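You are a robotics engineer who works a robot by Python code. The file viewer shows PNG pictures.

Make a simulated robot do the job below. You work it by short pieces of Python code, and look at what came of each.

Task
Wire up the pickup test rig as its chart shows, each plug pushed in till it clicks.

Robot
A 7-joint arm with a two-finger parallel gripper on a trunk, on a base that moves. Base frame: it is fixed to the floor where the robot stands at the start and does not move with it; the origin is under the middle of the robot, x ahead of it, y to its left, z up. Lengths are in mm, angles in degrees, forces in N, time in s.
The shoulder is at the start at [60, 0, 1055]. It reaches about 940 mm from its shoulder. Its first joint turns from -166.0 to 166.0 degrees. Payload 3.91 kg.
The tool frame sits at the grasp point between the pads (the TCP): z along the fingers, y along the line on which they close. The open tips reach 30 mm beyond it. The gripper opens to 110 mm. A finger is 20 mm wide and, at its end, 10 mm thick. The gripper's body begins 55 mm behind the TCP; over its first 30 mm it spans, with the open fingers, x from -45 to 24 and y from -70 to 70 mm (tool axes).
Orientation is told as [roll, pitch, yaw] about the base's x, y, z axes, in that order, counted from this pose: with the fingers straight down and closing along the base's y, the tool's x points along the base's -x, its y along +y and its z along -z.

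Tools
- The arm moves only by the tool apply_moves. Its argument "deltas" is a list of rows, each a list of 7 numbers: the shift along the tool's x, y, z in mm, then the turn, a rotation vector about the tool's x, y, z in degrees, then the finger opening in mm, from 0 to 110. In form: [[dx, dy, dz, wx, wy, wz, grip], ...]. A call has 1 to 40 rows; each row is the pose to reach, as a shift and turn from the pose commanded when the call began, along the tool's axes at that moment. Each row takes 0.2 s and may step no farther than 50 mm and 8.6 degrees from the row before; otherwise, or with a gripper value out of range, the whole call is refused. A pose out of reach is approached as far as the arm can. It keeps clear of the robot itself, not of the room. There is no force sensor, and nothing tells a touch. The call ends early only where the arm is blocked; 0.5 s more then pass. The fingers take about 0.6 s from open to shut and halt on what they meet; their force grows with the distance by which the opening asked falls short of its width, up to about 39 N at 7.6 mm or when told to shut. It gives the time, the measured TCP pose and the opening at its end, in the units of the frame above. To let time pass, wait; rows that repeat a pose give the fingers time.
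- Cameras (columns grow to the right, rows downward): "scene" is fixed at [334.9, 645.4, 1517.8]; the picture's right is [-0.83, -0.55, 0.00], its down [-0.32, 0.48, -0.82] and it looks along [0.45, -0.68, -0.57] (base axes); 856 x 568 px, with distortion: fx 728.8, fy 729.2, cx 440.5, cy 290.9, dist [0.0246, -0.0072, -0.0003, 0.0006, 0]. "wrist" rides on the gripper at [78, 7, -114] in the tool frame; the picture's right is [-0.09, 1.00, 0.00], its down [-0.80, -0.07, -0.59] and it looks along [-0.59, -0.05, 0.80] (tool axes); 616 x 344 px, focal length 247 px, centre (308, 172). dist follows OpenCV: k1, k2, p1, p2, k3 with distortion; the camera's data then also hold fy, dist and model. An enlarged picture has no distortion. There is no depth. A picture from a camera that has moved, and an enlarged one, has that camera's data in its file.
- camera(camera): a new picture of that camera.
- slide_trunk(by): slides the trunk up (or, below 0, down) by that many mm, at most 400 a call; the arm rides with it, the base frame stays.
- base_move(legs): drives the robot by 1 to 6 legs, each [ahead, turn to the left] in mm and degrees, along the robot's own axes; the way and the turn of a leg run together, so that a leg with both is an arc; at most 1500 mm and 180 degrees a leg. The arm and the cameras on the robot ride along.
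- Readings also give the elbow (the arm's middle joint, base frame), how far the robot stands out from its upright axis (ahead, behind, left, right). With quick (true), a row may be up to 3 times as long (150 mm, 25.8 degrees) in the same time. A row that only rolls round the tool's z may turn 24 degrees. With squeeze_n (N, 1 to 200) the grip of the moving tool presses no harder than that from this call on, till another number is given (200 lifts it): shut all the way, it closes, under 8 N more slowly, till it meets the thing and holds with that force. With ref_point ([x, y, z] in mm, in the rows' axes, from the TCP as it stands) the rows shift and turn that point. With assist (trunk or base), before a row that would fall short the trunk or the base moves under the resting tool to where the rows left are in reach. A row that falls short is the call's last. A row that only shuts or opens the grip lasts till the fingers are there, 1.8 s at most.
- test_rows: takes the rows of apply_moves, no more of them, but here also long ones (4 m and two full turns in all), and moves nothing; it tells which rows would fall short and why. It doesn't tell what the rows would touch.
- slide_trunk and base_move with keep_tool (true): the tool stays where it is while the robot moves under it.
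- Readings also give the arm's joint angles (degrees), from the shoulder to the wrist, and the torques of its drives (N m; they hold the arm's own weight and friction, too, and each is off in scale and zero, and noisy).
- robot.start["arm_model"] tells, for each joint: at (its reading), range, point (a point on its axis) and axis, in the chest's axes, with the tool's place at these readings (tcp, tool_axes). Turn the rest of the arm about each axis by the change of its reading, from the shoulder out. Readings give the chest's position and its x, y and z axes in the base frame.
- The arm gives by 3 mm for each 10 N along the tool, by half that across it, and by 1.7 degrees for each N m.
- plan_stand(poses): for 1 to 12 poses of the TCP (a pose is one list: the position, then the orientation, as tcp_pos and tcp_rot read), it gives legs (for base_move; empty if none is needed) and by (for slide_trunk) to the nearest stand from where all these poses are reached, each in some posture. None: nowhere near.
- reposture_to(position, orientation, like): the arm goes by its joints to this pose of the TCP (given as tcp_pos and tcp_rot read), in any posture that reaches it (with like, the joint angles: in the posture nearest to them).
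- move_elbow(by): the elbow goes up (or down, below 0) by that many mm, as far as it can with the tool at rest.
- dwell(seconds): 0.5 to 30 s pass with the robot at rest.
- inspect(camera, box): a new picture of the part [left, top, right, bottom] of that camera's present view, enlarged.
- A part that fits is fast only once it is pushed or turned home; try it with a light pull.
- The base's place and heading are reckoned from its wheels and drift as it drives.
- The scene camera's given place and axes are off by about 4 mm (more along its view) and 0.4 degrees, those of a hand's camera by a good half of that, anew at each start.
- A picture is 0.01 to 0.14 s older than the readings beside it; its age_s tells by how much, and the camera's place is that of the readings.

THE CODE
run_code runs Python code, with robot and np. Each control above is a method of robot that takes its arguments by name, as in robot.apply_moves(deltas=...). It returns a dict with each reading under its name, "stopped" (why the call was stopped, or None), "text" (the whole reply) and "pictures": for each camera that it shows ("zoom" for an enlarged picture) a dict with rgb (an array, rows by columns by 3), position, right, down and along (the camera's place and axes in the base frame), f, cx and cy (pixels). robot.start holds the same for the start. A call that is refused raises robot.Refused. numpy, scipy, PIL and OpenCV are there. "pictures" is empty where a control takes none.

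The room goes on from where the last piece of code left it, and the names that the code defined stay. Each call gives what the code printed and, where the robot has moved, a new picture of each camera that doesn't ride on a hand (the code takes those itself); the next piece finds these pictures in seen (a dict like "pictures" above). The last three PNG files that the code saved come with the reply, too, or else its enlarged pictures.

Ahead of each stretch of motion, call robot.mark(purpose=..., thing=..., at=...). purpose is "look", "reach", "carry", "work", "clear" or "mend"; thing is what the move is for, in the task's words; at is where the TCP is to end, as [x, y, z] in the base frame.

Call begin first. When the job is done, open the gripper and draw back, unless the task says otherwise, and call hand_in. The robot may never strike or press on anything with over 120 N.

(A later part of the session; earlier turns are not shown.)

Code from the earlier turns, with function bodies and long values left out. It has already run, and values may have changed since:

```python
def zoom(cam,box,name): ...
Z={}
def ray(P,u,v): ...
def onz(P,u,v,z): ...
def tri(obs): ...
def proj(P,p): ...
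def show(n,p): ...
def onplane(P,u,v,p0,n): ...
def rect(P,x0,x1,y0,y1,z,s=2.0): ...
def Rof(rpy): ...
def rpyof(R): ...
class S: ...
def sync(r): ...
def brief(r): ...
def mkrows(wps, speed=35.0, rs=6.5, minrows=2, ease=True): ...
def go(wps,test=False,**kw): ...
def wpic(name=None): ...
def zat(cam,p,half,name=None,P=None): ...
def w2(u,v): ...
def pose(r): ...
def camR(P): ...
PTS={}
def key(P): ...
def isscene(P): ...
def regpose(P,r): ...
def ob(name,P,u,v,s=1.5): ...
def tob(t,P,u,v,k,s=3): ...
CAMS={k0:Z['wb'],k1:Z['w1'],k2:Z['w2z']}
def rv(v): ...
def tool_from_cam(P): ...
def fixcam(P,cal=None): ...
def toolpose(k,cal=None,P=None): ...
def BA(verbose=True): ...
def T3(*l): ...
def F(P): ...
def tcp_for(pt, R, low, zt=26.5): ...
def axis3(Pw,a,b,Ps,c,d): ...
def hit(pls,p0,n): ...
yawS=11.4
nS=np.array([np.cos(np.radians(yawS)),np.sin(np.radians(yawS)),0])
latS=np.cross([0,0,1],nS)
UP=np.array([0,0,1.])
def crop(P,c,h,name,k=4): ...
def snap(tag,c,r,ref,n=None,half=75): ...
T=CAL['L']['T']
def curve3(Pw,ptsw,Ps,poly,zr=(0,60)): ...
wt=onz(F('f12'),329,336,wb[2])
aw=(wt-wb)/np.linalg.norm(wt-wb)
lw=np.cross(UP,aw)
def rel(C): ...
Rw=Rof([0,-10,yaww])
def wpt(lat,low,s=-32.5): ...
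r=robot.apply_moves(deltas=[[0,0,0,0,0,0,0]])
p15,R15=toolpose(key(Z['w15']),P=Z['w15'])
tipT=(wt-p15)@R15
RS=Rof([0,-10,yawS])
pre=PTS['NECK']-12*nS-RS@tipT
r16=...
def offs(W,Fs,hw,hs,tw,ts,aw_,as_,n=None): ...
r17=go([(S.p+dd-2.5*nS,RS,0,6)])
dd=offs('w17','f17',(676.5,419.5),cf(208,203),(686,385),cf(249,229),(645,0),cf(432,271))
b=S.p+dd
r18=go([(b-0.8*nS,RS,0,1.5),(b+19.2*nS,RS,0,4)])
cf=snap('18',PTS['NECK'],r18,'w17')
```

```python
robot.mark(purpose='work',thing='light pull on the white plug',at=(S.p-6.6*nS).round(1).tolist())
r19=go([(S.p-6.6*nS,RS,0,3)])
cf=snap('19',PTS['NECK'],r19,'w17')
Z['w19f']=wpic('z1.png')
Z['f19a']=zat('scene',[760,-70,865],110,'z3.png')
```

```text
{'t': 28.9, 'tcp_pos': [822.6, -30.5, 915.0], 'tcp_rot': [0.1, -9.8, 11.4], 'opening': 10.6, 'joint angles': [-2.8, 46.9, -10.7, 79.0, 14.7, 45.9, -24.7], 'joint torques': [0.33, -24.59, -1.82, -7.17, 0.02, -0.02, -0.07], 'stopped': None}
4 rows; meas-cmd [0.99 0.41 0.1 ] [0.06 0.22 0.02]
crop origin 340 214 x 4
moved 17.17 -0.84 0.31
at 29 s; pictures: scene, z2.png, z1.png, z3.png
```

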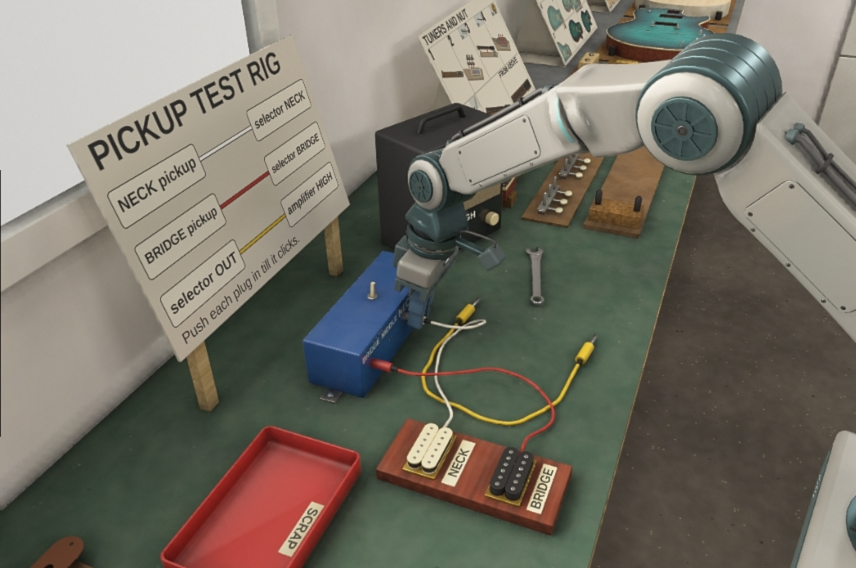

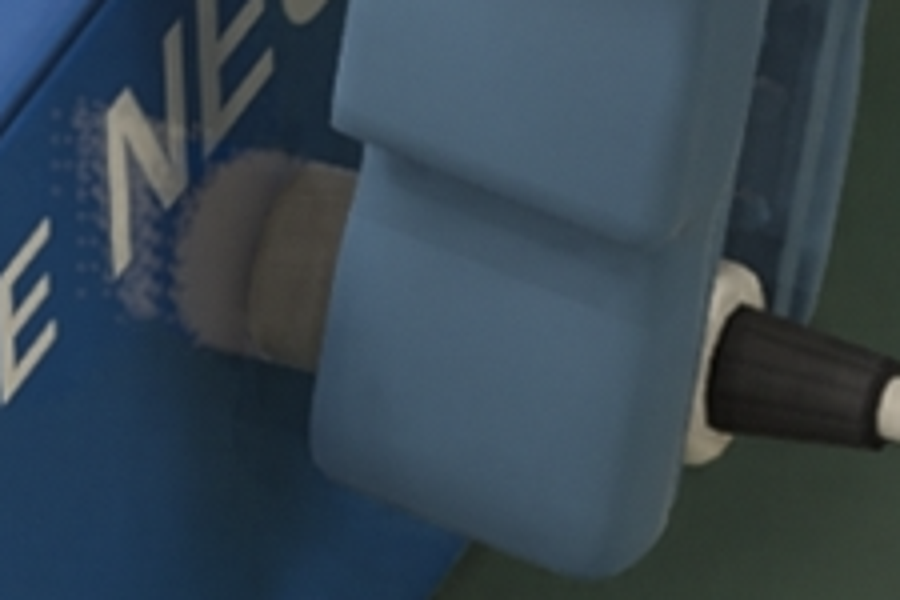

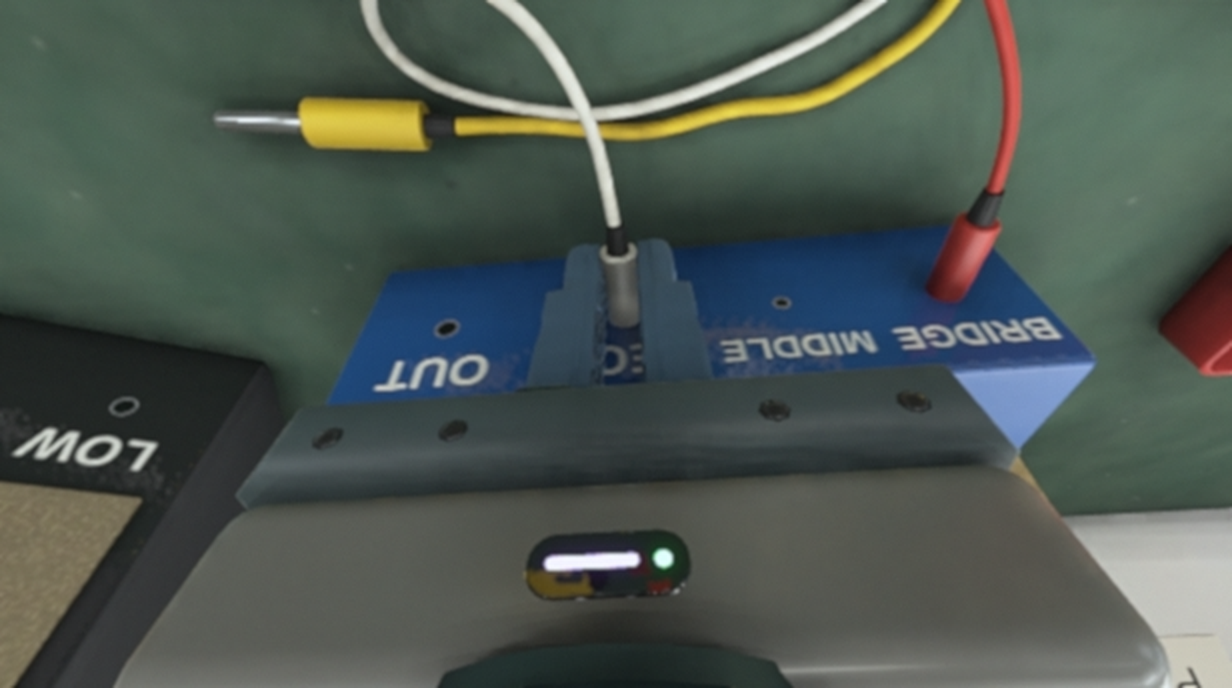

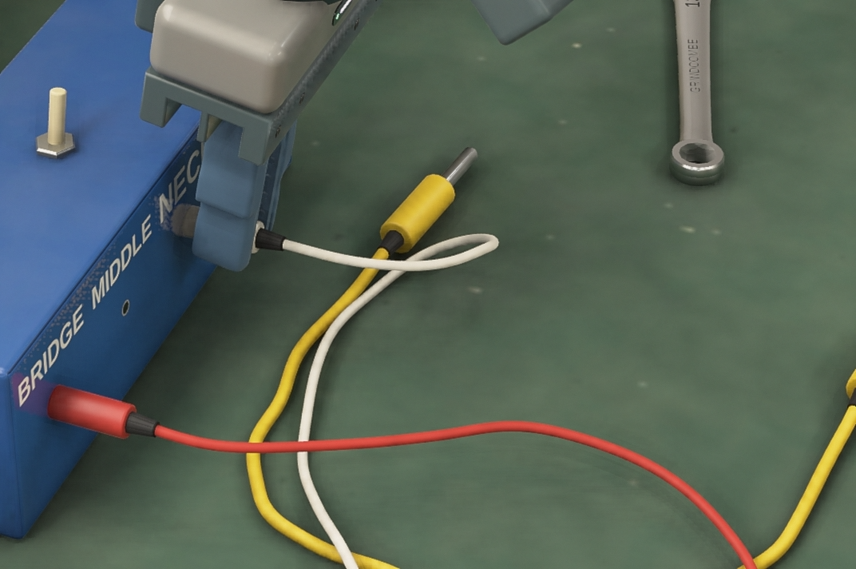

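```python
r20=go([(S.p-1.3*nS,RS,0,3)])
cf=snap('20',PTS['NECK'],r20,'w17')
k20=key(Z['w20']);CAMS[k20]=Z['w20']
Z['w20y']=zat('wrist',[795,-110,856],100,'z1.png')
Z['f20y']=zat('scene',[790,-105,860],70,'z3.png')
```

```text
{'t': 29.6, 'tcp_pos': [822.5, -30.5, 914.9], 'tcp_rot': [0.2, -10.0, 11.4], 'opening': 10.6, 'joint angles': [-2.7, 46.7, -10.6, 79.3, 14.8, 45.5, -24.9], 'joint torques': [0.0, -24.13, -2.49, -5.72, -0.27, 0.79, 0.02], 'stopped': None}
2 rows; meas-cmd [2.17 0.67 0.  ] [0.19 0.04 0.03]
crop origin 340 214 x 4
moved 17.38 -1.05 0.09
at 30 s; pictures: scene, z2.png, z1.png, z3.png
```

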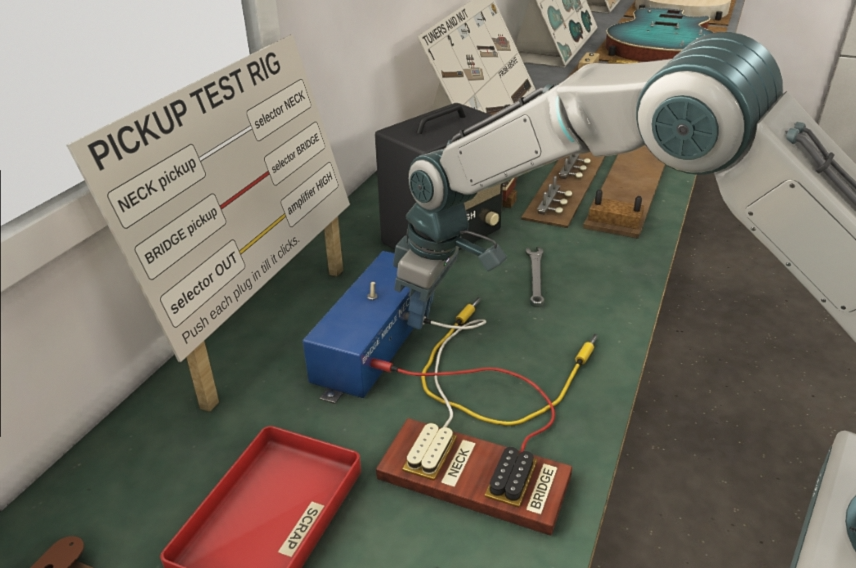

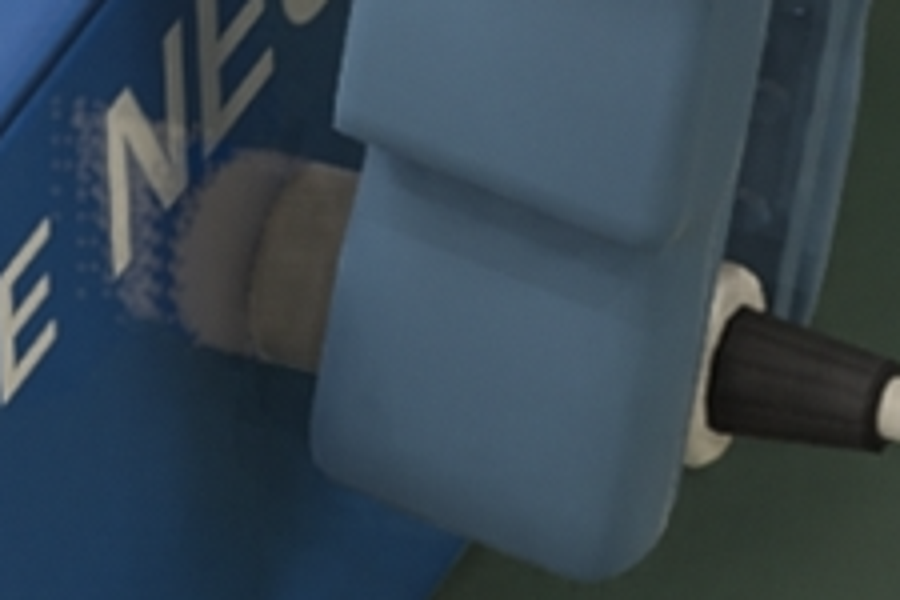

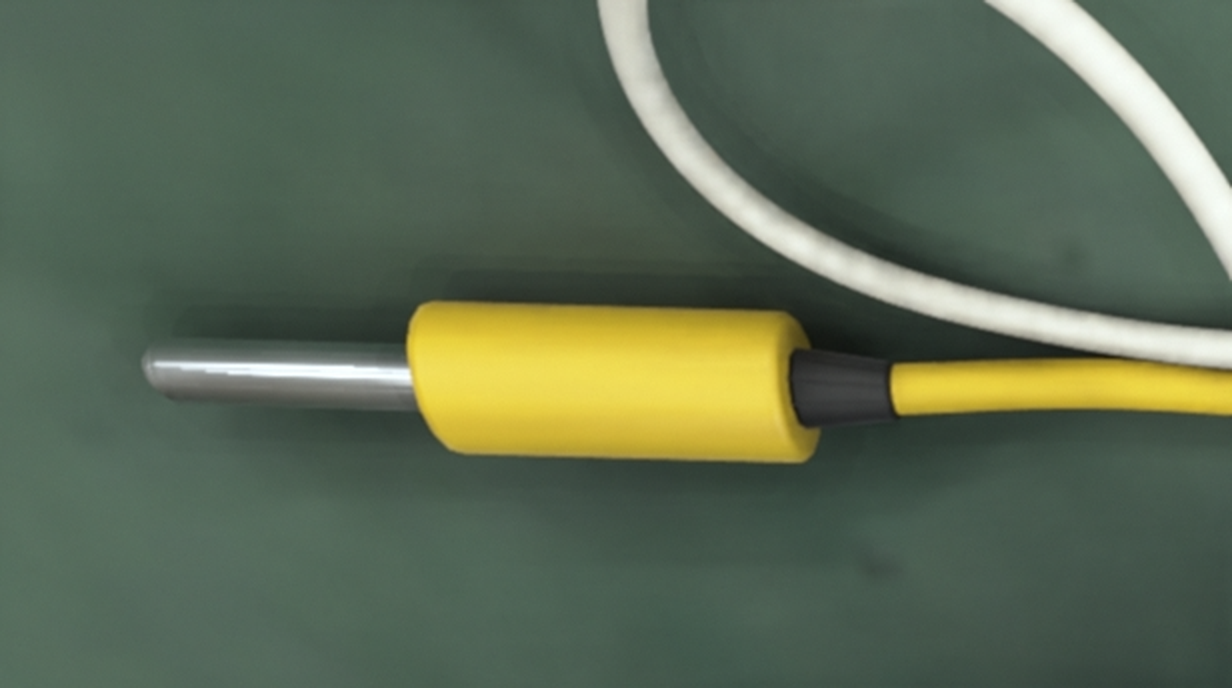

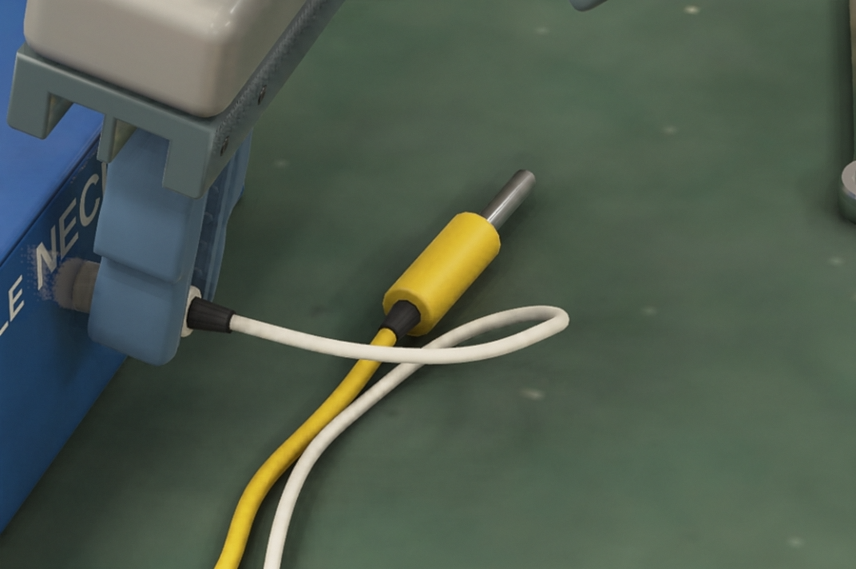

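```python
yt,e=T3(('w20y',146,368),('f20y',527,176));yb,e2=T3(('w20y',893,389),('f20y',389,333));yr,e3=T3(('w20y',800,387),('f20y',406,312));print(yt,e,yb,e2,yr,e3)
ay=(yt-yb);ay[2]=0;L=np.linalg.norm(ay);ay/=L;yawy=np.degrees(np.arctan2(ay[1],ay[0]));ly=np.cross(UP,ay);print(L,yawy,yt[2]-T)
yf=onz(F('w20y'),*w2(425,378),yt[2]);print('body front s',(yf-yt)@ay,'rear',(yr-yt)@ay)
C=curve3('w20y',[(622,10),(640,80),(700,170),(790,243),(900,290),(1040,323),(1200,345)],'f20y',[(295,480),(325,437),(370,398),(415,364),(455,336),(500,318),(540,312),(562,318)],(0,30))
print(np.c_[(C[:,:3]-yt)@ay,(C[:,:3]-yt)@ly,C[:,2]-T,C[:,3]])
top=onplane(F('s2'),381,69,PTS['OUT'],nS);print('selector top corner',top,top[2]-T)
```

```text
[ 804.37 -161.99  854.6 ] [0.07, 0.07] [797.93 -85.97 855.68] [0.18, 0.18] [798.94 -95.52 855.52] [0.03, 0.03]
76.28484480502203 -85.16294000268545 6.983111864750981
body front s -27.96727030099945 rear -66.68373257279113
[[ -63.65  -34.85   18.5     0.14]
 [ -62.08  -28.98   15.      0.24]
 [ -63.34  -20.63   10.25    0.02]
 [ -68.5   -12.96    5.75    0.15]
 [ -77.07   -7.05    1.      0.11]
 [ -90.94   -3.74    0.25    0.16]
 [-107.89   -2.58    2.25    0.13]]
selector top corner [ 863.96 -120.34  924.05] 76.44085208398064
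at 30 s; pictures: none, as the robot has not moved
```

```python
p,R=toolpose(k20);Q=F('w19f')
Qf=fixcam(wpic())
for uv in ((300,408),(948,366)):
    o,d=ray(Qf,*w2(*uv));o=(o-p)@R;d=d@R;print('housing corner',o+d*(-55-o[2])/d[2])
Ry=Rof([0,-14,yawy]);S.off=np.array([-0.3,-0.6,0.])
def ypt(low,s=-43.5,lat=0): return tcp_for(yt+s*ay+lat*ly,Ry,T+low,25)-S.off
b=S.p+2.4*nS
robot.mark(purpose='clear',thing='white plug',at=(b+[0,0,25]).round(1).tolist())
rows=mkrows([(b,RS,24)],minrows=2);rows[:,6]=24
r=robot.apply_moves(deltas=rows.tolist());S.p=b;S.g=24;brief(r)
wp=[(b+[-5,-1,22],RS,24,14),(b+[-18,-35,34],Rof([0,-11,-25]),25,25),(ypt(52),Rof([0,-13.5,-75]),25,25),(ypt(19),Ry,25,14)]
go(wp,test=True,rs=7.5)
robot.mark(purpose='reach',thing='yellow plug near the selector',at=ypt(2).round(1).tolist())
r21=go(wp,rs=7.5)
Z['w21']=zat('wrist',yt-42*ay,90,'z1.png');regpose(Z['w21'],r21)
Z['f21']=zat('scene',[800,-90,900],110,'z2.png')
```

```text
housing corner [ 24.12 -53.77 -55.  ]
housing corner [ 23.75  53.82 -55.  ]
{'t': 30.5, 'tcp_pos': [821.5, -32.4, 914.7], 'tcp_rot': [0.2, -10.0, 11.4], 'opening': 23.4, 'joint angles': [-2.7, 46.8, -10.7, 79.3, 14.7, 45.5, -24.8], 'joint torques': [-0.28, -22.98, -1.62, -7.12, 0.11, -0.08, -0.03], 'stopped': None}
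21 every row is in reach
{'t': 35.1, 'tcp_pos': [799.1, -113.2, 897.9], 'tcp_rot': [0.2, -13.8, -85.1], 'opening': 24.6, 'joint angles': [-17.4, 56.6, -41.7, 76.9, 25.5, 53.8, 62.2], 'joint torques': [0.03, -23.58, -5.65, -5.51, -0.09, -0.14, -0.07], 'stopped': None}
21 rows; meas-cmd [-1.39 -1.18 -0.24] [ 0.22 -0.18  0.11]
at 35 s; pictures: scene, z1.png, z2.png
```

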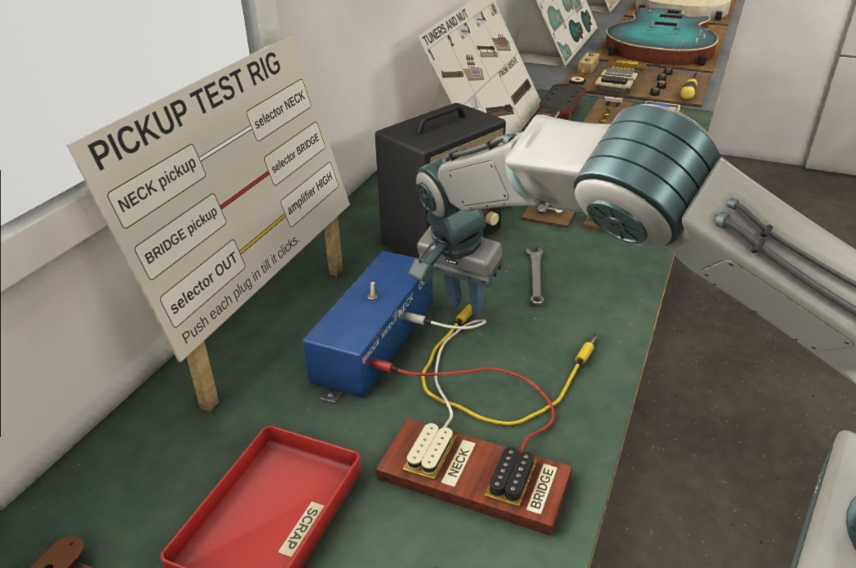

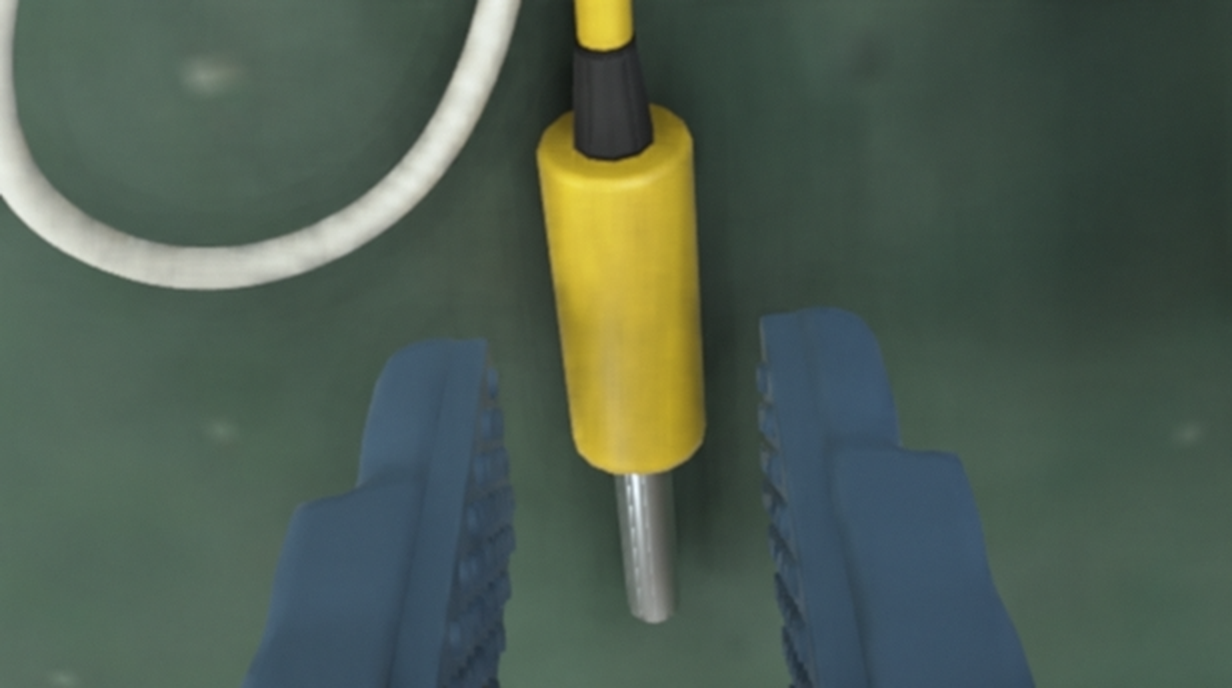

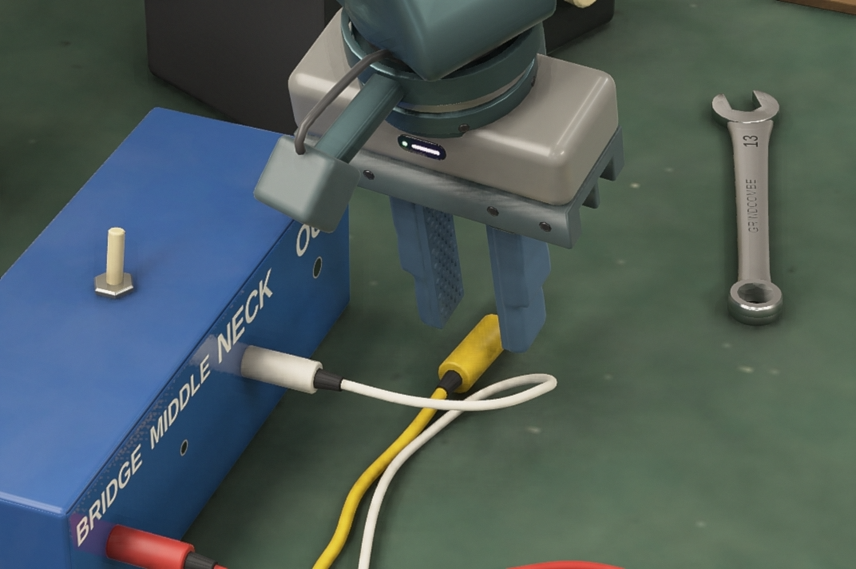

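```python
p21,R21=toolpose(key(Z['w21']),P=Z['w21'])
a=onz(F('w21'),*w2(605,47),T+7.8);f=onz(F('w21'),*w2(652,610),T+7.2);print(a,f,(a-p21)@R21,(f-p21)@R21,p21-S.p)
print(T3(('w21',605,47),('f20y',389,333)))
lyo=np.mean([((a-p21)@R21)[1],((f-p21)@R21)[1]])
tgt=S.p+lyo*ly;tgt[2]=S.p[2]+(T+2.2+31.53-p21[2])
print(tgt-S.p)
r22=go([(tgt,Ry,25,7)])
Z['w22']=zat('wrist',yt-42*ay,90,'z1.png');regpose(Z['w22'],r22)
```

```text
[797.61 -87.98 855.41] [ 802.79 -162.74  854.81] [34.29  0.42 35.43] [-38.32  -0.94  53.94] [-1.2  -0.73 -0.12]
(array([798.01, -87.54, 855.  ]), [0.71, 0.71])
[ -0.26  -0.02 -16.68]
{'t': 36.2, 'tcp_pos': [799.3, -113.1, 881.9], 'tcp_rot': [0.2, -13.8, -85.0], 'opening': 24.6, 'joint angles': [-17.1, 57.9, -41.0, 77.2, 26.0, 52.3, 62.2], 'joint torques': [0.28, -22.5, -5.41, -6.0, -0.08, -0.14, -0.01], 'stopped': None}
4 rows; meas-cmd [-0.93 -1.06  0.44] [ 0.22 -0.18  0.21]
at 36 s; pictures: scene, z1.png
```

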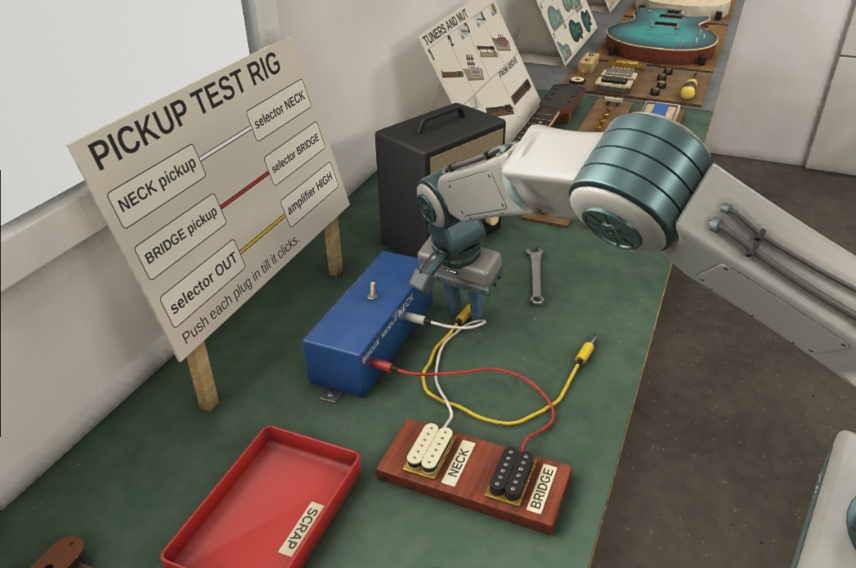

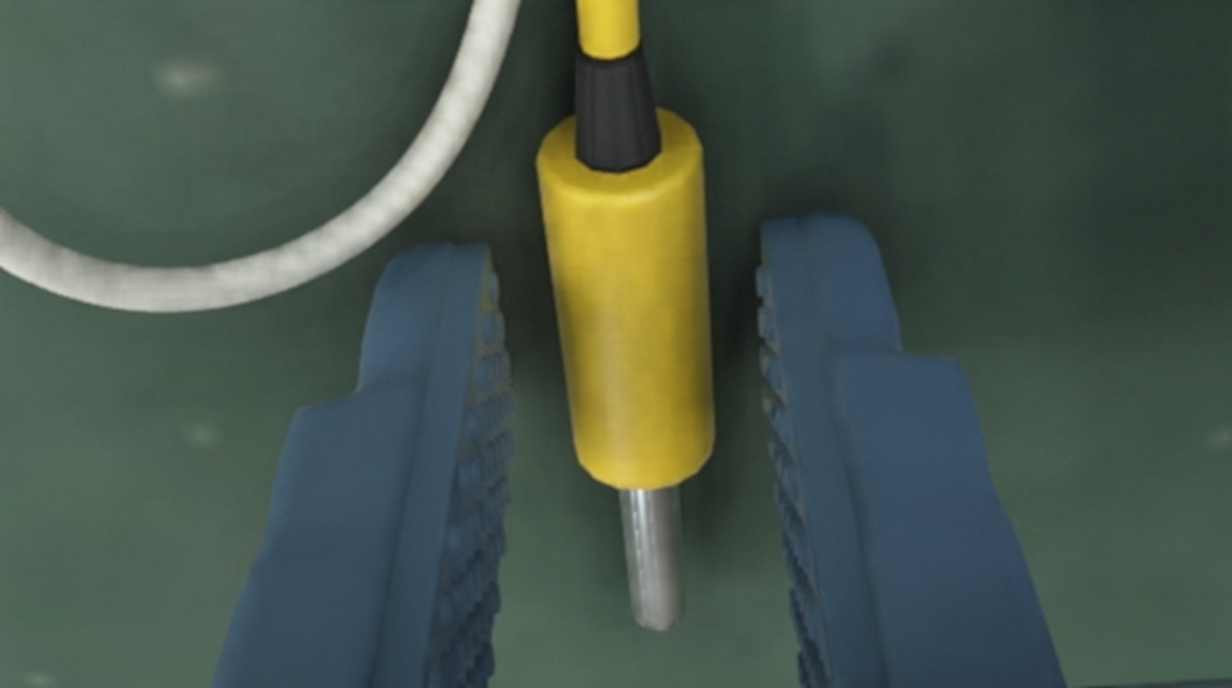

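```python
r=robot.apply_moves(deltas=[[0,0,0,0,0,0,0]]);S.g=0;brief(r)
assert 11.5<r['opening']<16.5
Z['w23']=zat('wrist',yt-42*ay,90);regpose(Z['w23'],r)
p23,R23=toolpose(key(Z['w23']),P=Z['w23']);tipT=(np.array([803.5,-162.5,T+7.2])-p23)@R23;tipT[1]=0;print(tipT)
RO=Rof([0,-14,yawS]);S.off=np.array([-0.6,-1.,0.])
pre=PTS['OUT']-11*nS-RO@tipT;print(pre,S.p)
robot.mark(purpose='carry',thing='yellow plug to selector OUT',at=(PTS['OUT']+28*nS-RO@tipT).round(1).tolist())
b=S.p.copy()
wp=[(b+[-1,-7,24],Rof([0,-14,-80]),0,14),(b+[-3,-7,42],Rof([0,-14,-50]),0,20),(pre-S.off-4*nS-4*latS+6*UP,Rof([0,-14,-2]),0,20),(pre-S.off,RO,0,10)]
rows=mkrows(wp,rs=7.5)
for q in rows:
    pp=S.p+S.R@q[:3];RR=S.R@rv(q[3:6]);t=pp+RR@tipT;print(round((PTS['OUT']-t)@nS,1),end=' ')
r24=go(wp,rs=7.5)
Z['w24']=zat('wrist',PTS['OUT']-20*nS,60,'z1.png');regpose(Z['w24'],r24)
Z['f24']=zat('scene',PTS['OUT']-20*nS,70)
cf=crop('f24',PTS['OUT']-20*nS,80,'z2.png')
Z['f24a']=zat('scene',[760,-40,865],130,'z3.png')
```

```text
{'t': 36.8, 'tcp_pos': [799.5, -113.0, 881.6], 'tcp_rot': [0.0, -13.8, -85.5], 'opening': 12.8, 'joint angles': [-17.1, 58.0, -41.1, 77.0, 26.0, 52.5, 62.7], 'joint torques': [-0.46, -23.27, -5.97, -5.97, -0.16, -0.14, -0.07], 'stopped': None}
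[-41.67   0.    37.96]
[ 798.4  -101.87  914.78] [ 800.23 -112.04  881.46]
66.5 65.9 63.6 59.4 53.8 47.8 42.2 37.4 32.8 28.5 24.6 21.2 18.3 16.1 13.8 11.1 10.2 {'t': 40.5, 'tcp_pos': [798.7, -101.6, 914.9], 'tcp_rot': [0.1, -14.1, 11.3], 'opening': 12.8, 'joint angles': [7.5, 43.1, -5.7, 86.7, 15.0, 38.1, -33.3], 'joint torques': [-0.11, -22.59, -0.59, -6.81, 0.08, -0.17, -0.07], 'stopped': None}
17 rows; meas-cmd [-0.3  -0.73  0.12] [ 0.11 -0.08 -0.08]
crop origin 336 210 x 4
at 41 s; pictures: scene, z1.png, z2.png, z3.png
```

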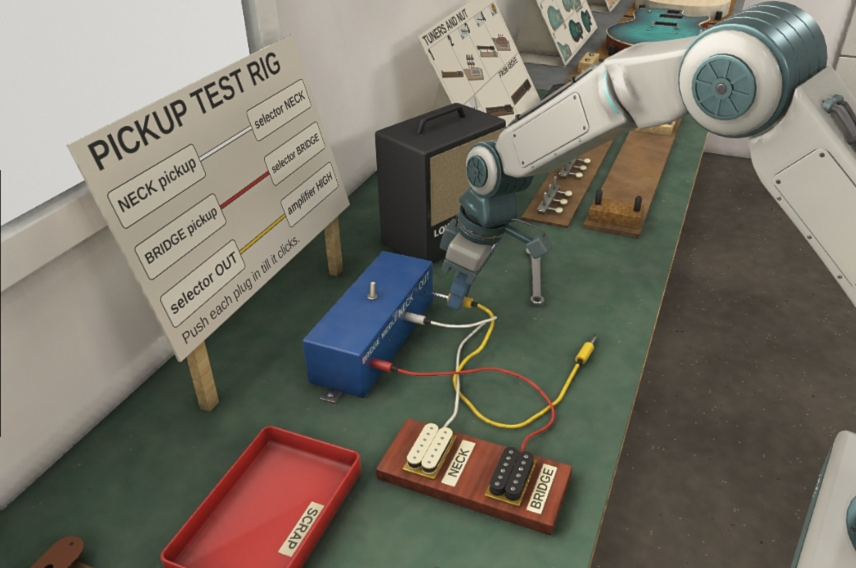

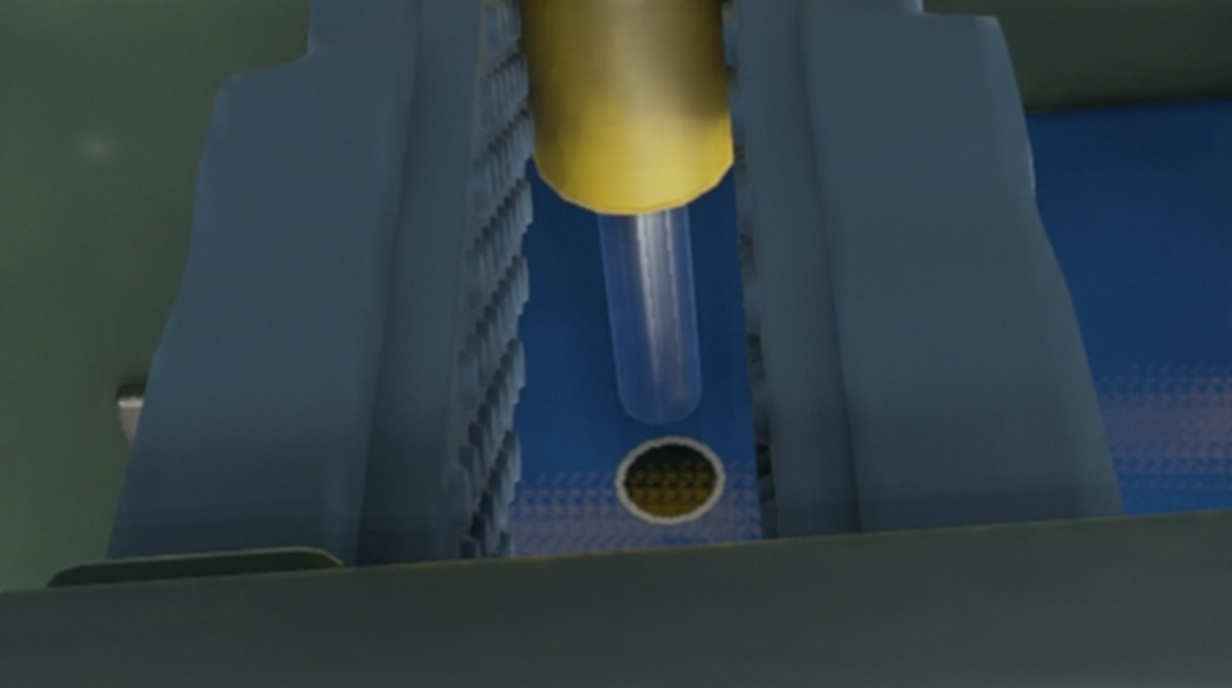

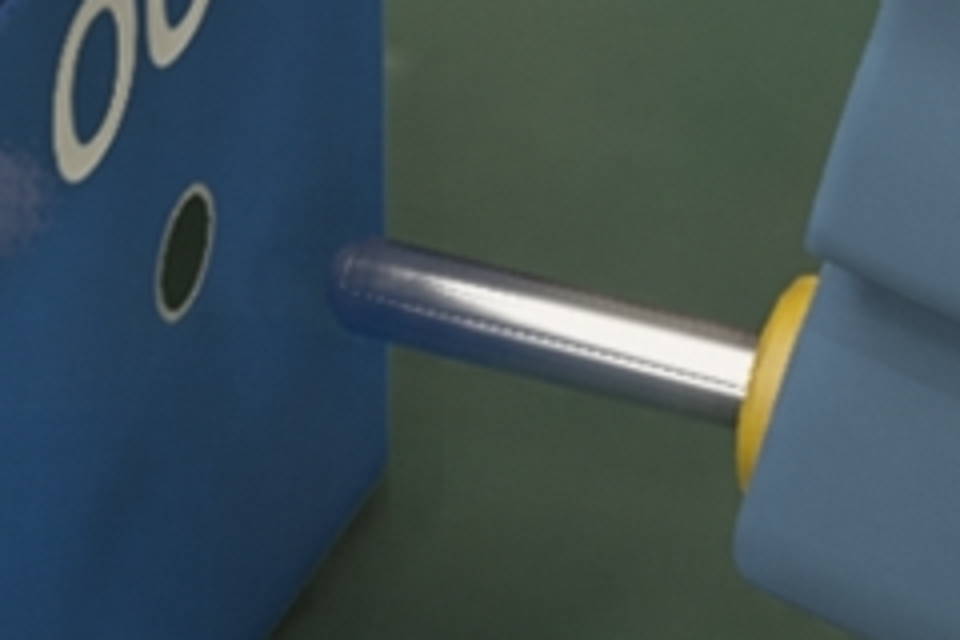

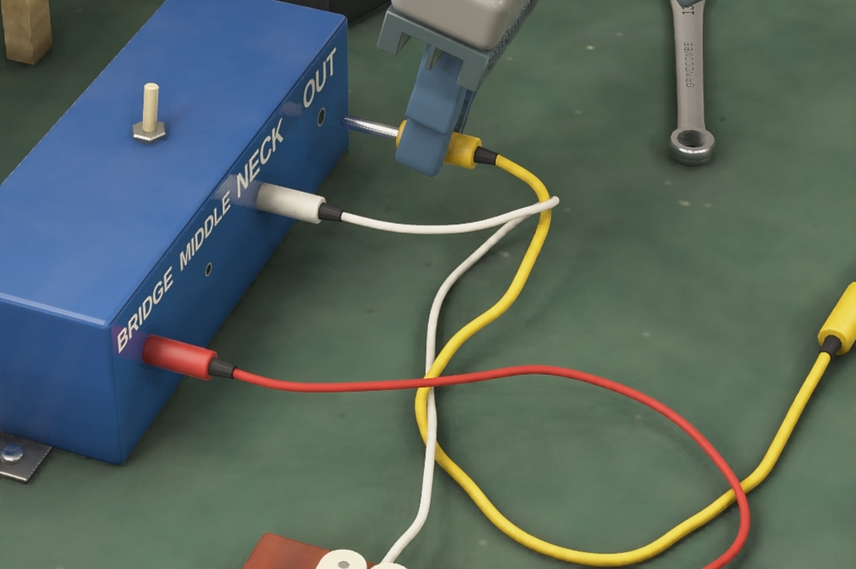

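```python
def offs2(W,Fs,hw,hs,w_a,w_b,s_a,s_b,s_tip,n=None):
    n=nS if n is None else n;l=np.cross(UP,n)
    hole,e=T3((W,*hw),(Fs,*hs));print('hole',hole,e)
    v,pls=axis3(W,w_a,w_b,Fs,s_a,s_b);v*=np.sign(v@n);print('axis yaw',np.degrees(np.arctan2(v[1],v[0])),'pitch up',np.degrees(np.arcsin(v[2])))
    h=hit(pls,hole,n);o,d=ray(F(Fs),*s_tip)
    t=np.linalg.lstsq(np.c_[v,-d],o-h,rcond=None)[0];tip=h+t[0]*v
    dd=hole-tip;print('tip->hole along,lat,up',round(dd@n,2),round(dd@l,2),round(dd[2],2),'| axis hit->hole',round((hole-h)@l,2),round((hole-h)[2],2))
    return dd,tip,v
dd,tip,v=offs2('w24','f24',(670.5,480.5),cf(185,253),(628,20),(658.5,385),cf(747,380),cf(387,290),cf(333,277))
p24,R24=toolpose(key(Z['w24']),P=Z['w24']);print((tip-p24)@R24,v@R24)
# pin length
o,d=ray(F('f24'),*cf(775,387));t=np.linalg.lstsq(np.c_[v,-d],o-tip,rcond=None)[0];print('pin',t[0])
for q in ([-10,7,30],[-10,17,30]):print((p24+R24@q-tip)@nS)
```

```text
hole [857.82 -89.97 888.05] [0.05, 0.05]
axis yaw 10.284675020330745 pitch up 0.3641407184247906
tip->hole along,lat,up 9.84 0.13 -0.65 | axis hit->hole 0.32 -0.72
[-42.52  -0.62  37.23] [-0.97 -0.02  0.24]
pin -29.324767453089134
-33.29368103609573
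-33.283471506745
at 41 s; pictures: none, as the robot has not moved
```

```python
r25=go([(S.p+(dd@nS-2.5)*nS+0.2*latS-0.7*UP,RO,0,6)])
cf=snap('25',PTS['OUT'],r25,'w24',half=75)
```

```text
{'t': 41.6, 'tcp_pos': [805.4, -100.9, 913.4], 'tcp_rot': [0.1, -14.2, 11.2], 'opening': 12.8, 'joint angles': [7.1, 43.9, -5.8, 85.2, 14.9, 38.8, -32.7], 'joint torques': [-0.52, -21.92, -1.06, -7.36, 0.11, -0.08, 0.03], 'stopped': None}
3 rows; meas-cmd [-0.76 -1.67 -0.68] [ 0.13 -0.18 -0.18]
crop origin 343 212 x 4
moved 7.47 -0.15 0.05
at 42 s; pictures: scene, z1.png, z2.png
```

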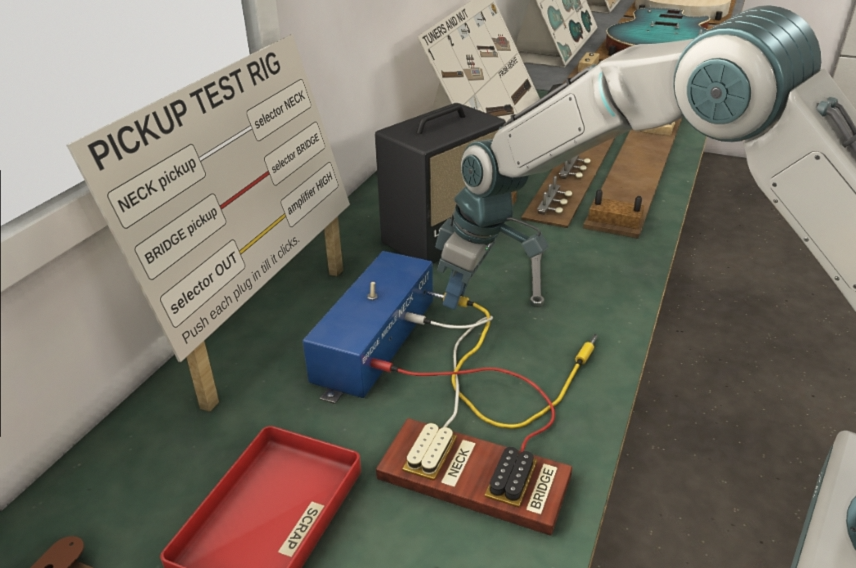

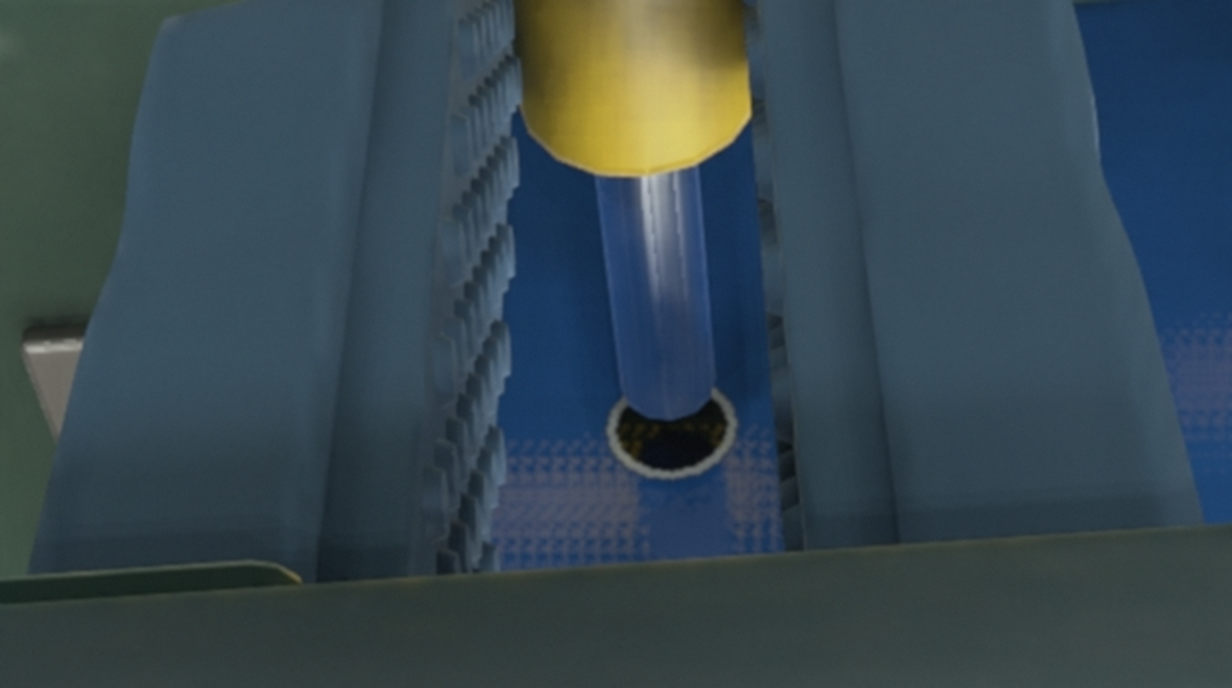

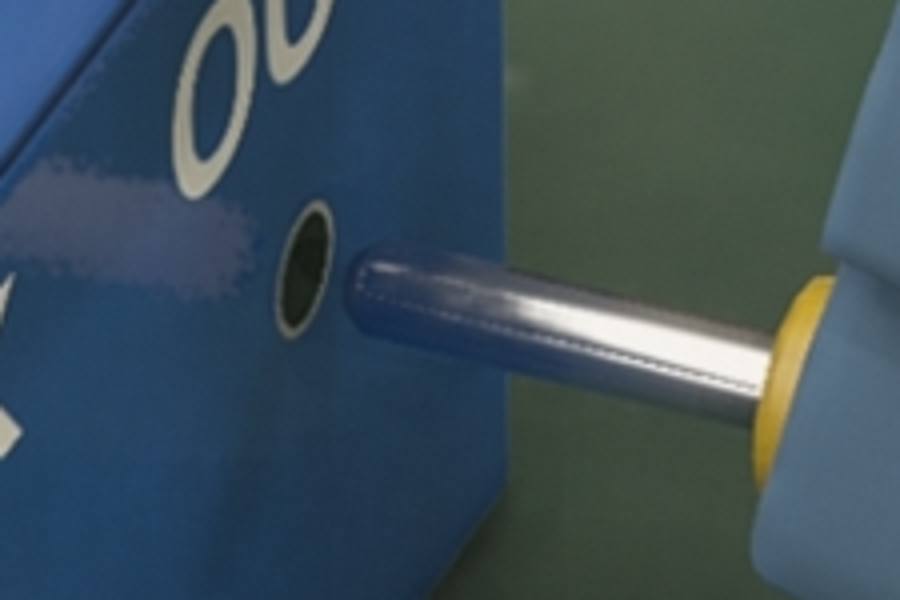

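```python
dd,tip,v=offs2('w25','f25',(672.5,430),cf(304,269),(647.5,178),(666.5,370),cf(763,381),cf(510,320.5),cf(349,283))
robot.mark(purpose='work',thing='push the yellow plug into selector OUT',at=(S.p+32*nS).round(1).tolist())
b=S.p.copy();pb=np.array(r25['tcp_pos'])
r26=go([(b+9*nS,RO,0,4)])
adv=(np.array(r26['tcp_pos'])-pb)@nS;print(adv)
if adv>6.8 and r26['joint torques'][5]>-1.3:
    r26=go([(b+37*nS,RO,0,5)])
cf=snap('26',PTS['OUT'],r26,'w25',half=90)
```

```text
hole [858.09 -90.01 888.49] [0.48, 0.48]
axis yaw 10.775995602253747 pitch up 0.026669375589100593
tip->hole along,lat,up 3.14 0.17 0.81 | axis hit->hole 0.21 0.81
{'t': 42.7, 'tcp_pos': [813.7, -98.4, 914.3], 'tcp_rot': [0.0, -14.2, 11.2], 'opening': 12.8, 'joint angles': [6.7, 45.1, -6.0, 82.9, 14.8, 39.8, -32.0], 'joint torques': [-1.25, -22.32, -0.66, -6.6, 0.13, -0.2, -0.06], 'stopped': None}
4 rows; meas-cmd [-1.28 -0.95  0.22] [ 0.04 -0.2  -0.2 ]
8.630394100308175
{'t': 44.5, 'tcp_pos': [838.4, -94.8, 914.4], 'tcp_rot': [0.0, -13.6, 11.3], 'opening': 12.8, 'joint angles': [5.9, 48.6, -6.5, 75.8, 14.1, 43.9, -30.1], 'joint torques': [-1.7, -24.49, 0.24, -10.17, 0.71, -1.99, 0.03], 'stopped': None}
7 rows; meas-cmd [-4.03 -2.89  0.32] [-0.08  0.39 -0.1 ]
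crop origin 321 197 x 4
moved 32.81 -0.66 0.14
at 44 s; pictures: scene, z1.png, z2.png
```

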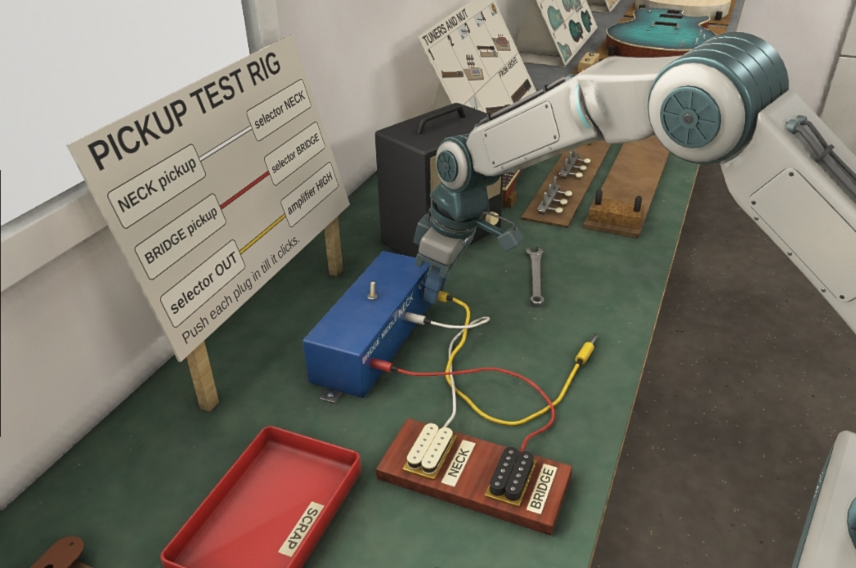

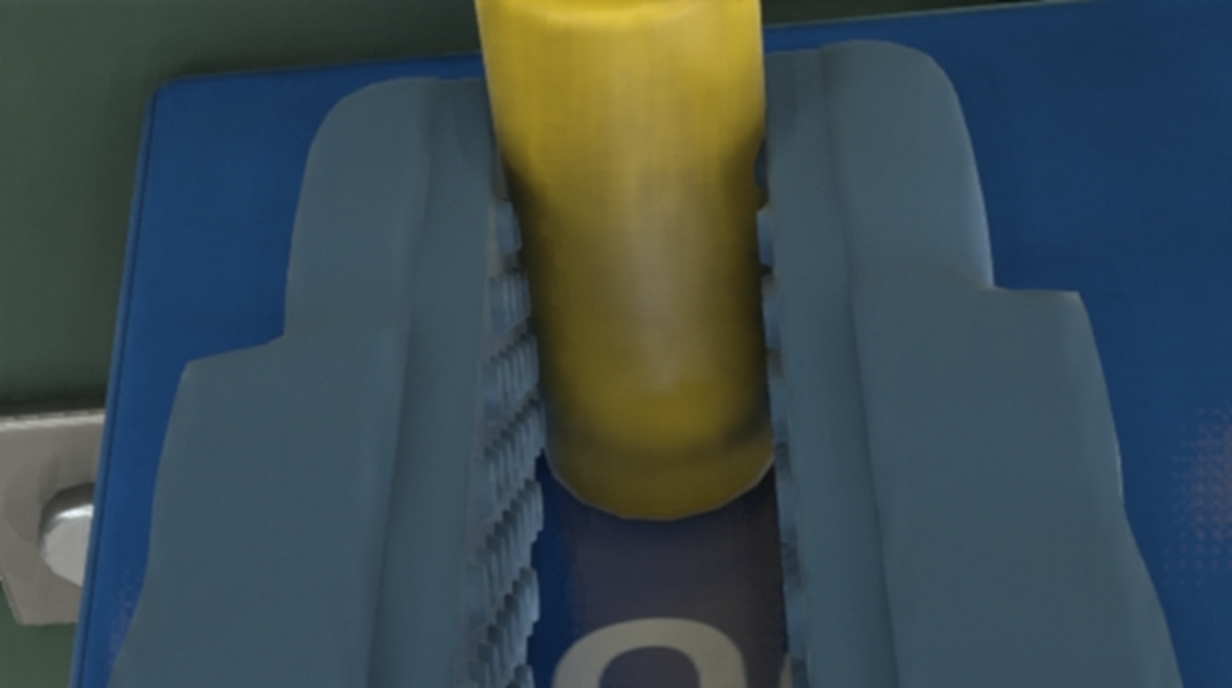

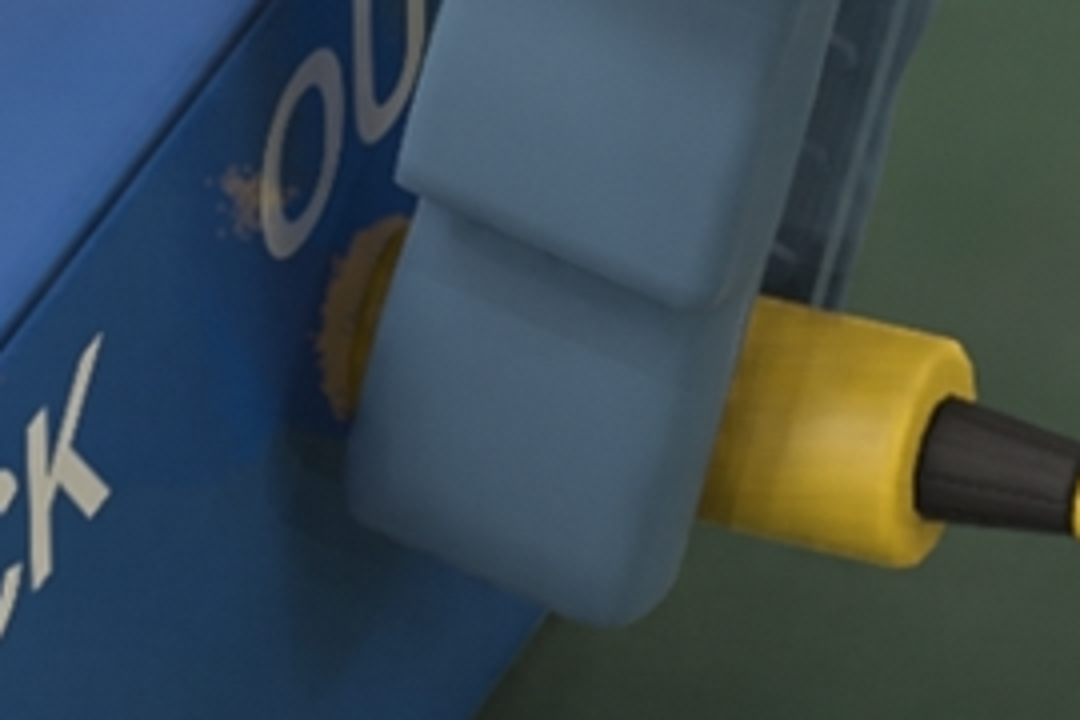

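```python
robot.mark(purpose='work',thing='light pull on the yellow plug at OUT',at=(S.p-7*nS).round(1).tolist())
r27=go([(S.p-7*nS,RO,0,3)])
cf=snap('27',PTS['OUT'],r27,'w25',half=90)
Z['w27h']=zat('wrist',PTS['HIGH']+[0,10,5],100,'z1.png')
Z['f27y']=zat('scene',[612,-125,855],70,'z3.png')
```

```text
{'t': 45.3, 'tcp_pos': [838.2, -94.6, 914.0], 'tcp_rot': [-0.2, -14.2, 11.2], 'opening': 12.8, 'joint angles': [6.0, 48.0, -6.4, 77.0, 14.3, 42.6, -30.2], 'joint torques': [-0.11, -24.8, -0.65, -5.99, 0.12, 0.69, -0.09], 'stopped': None}
4 rows; meas-cmd [ 2.63 -1.3  -0.08] [-0.15 -0.23 -0.25]
crop origin 321 197 x 4
moved 32.86 -0.78 -0.5
at 45 s; pictures: scene, z2.png, z1.png, z3.png
```

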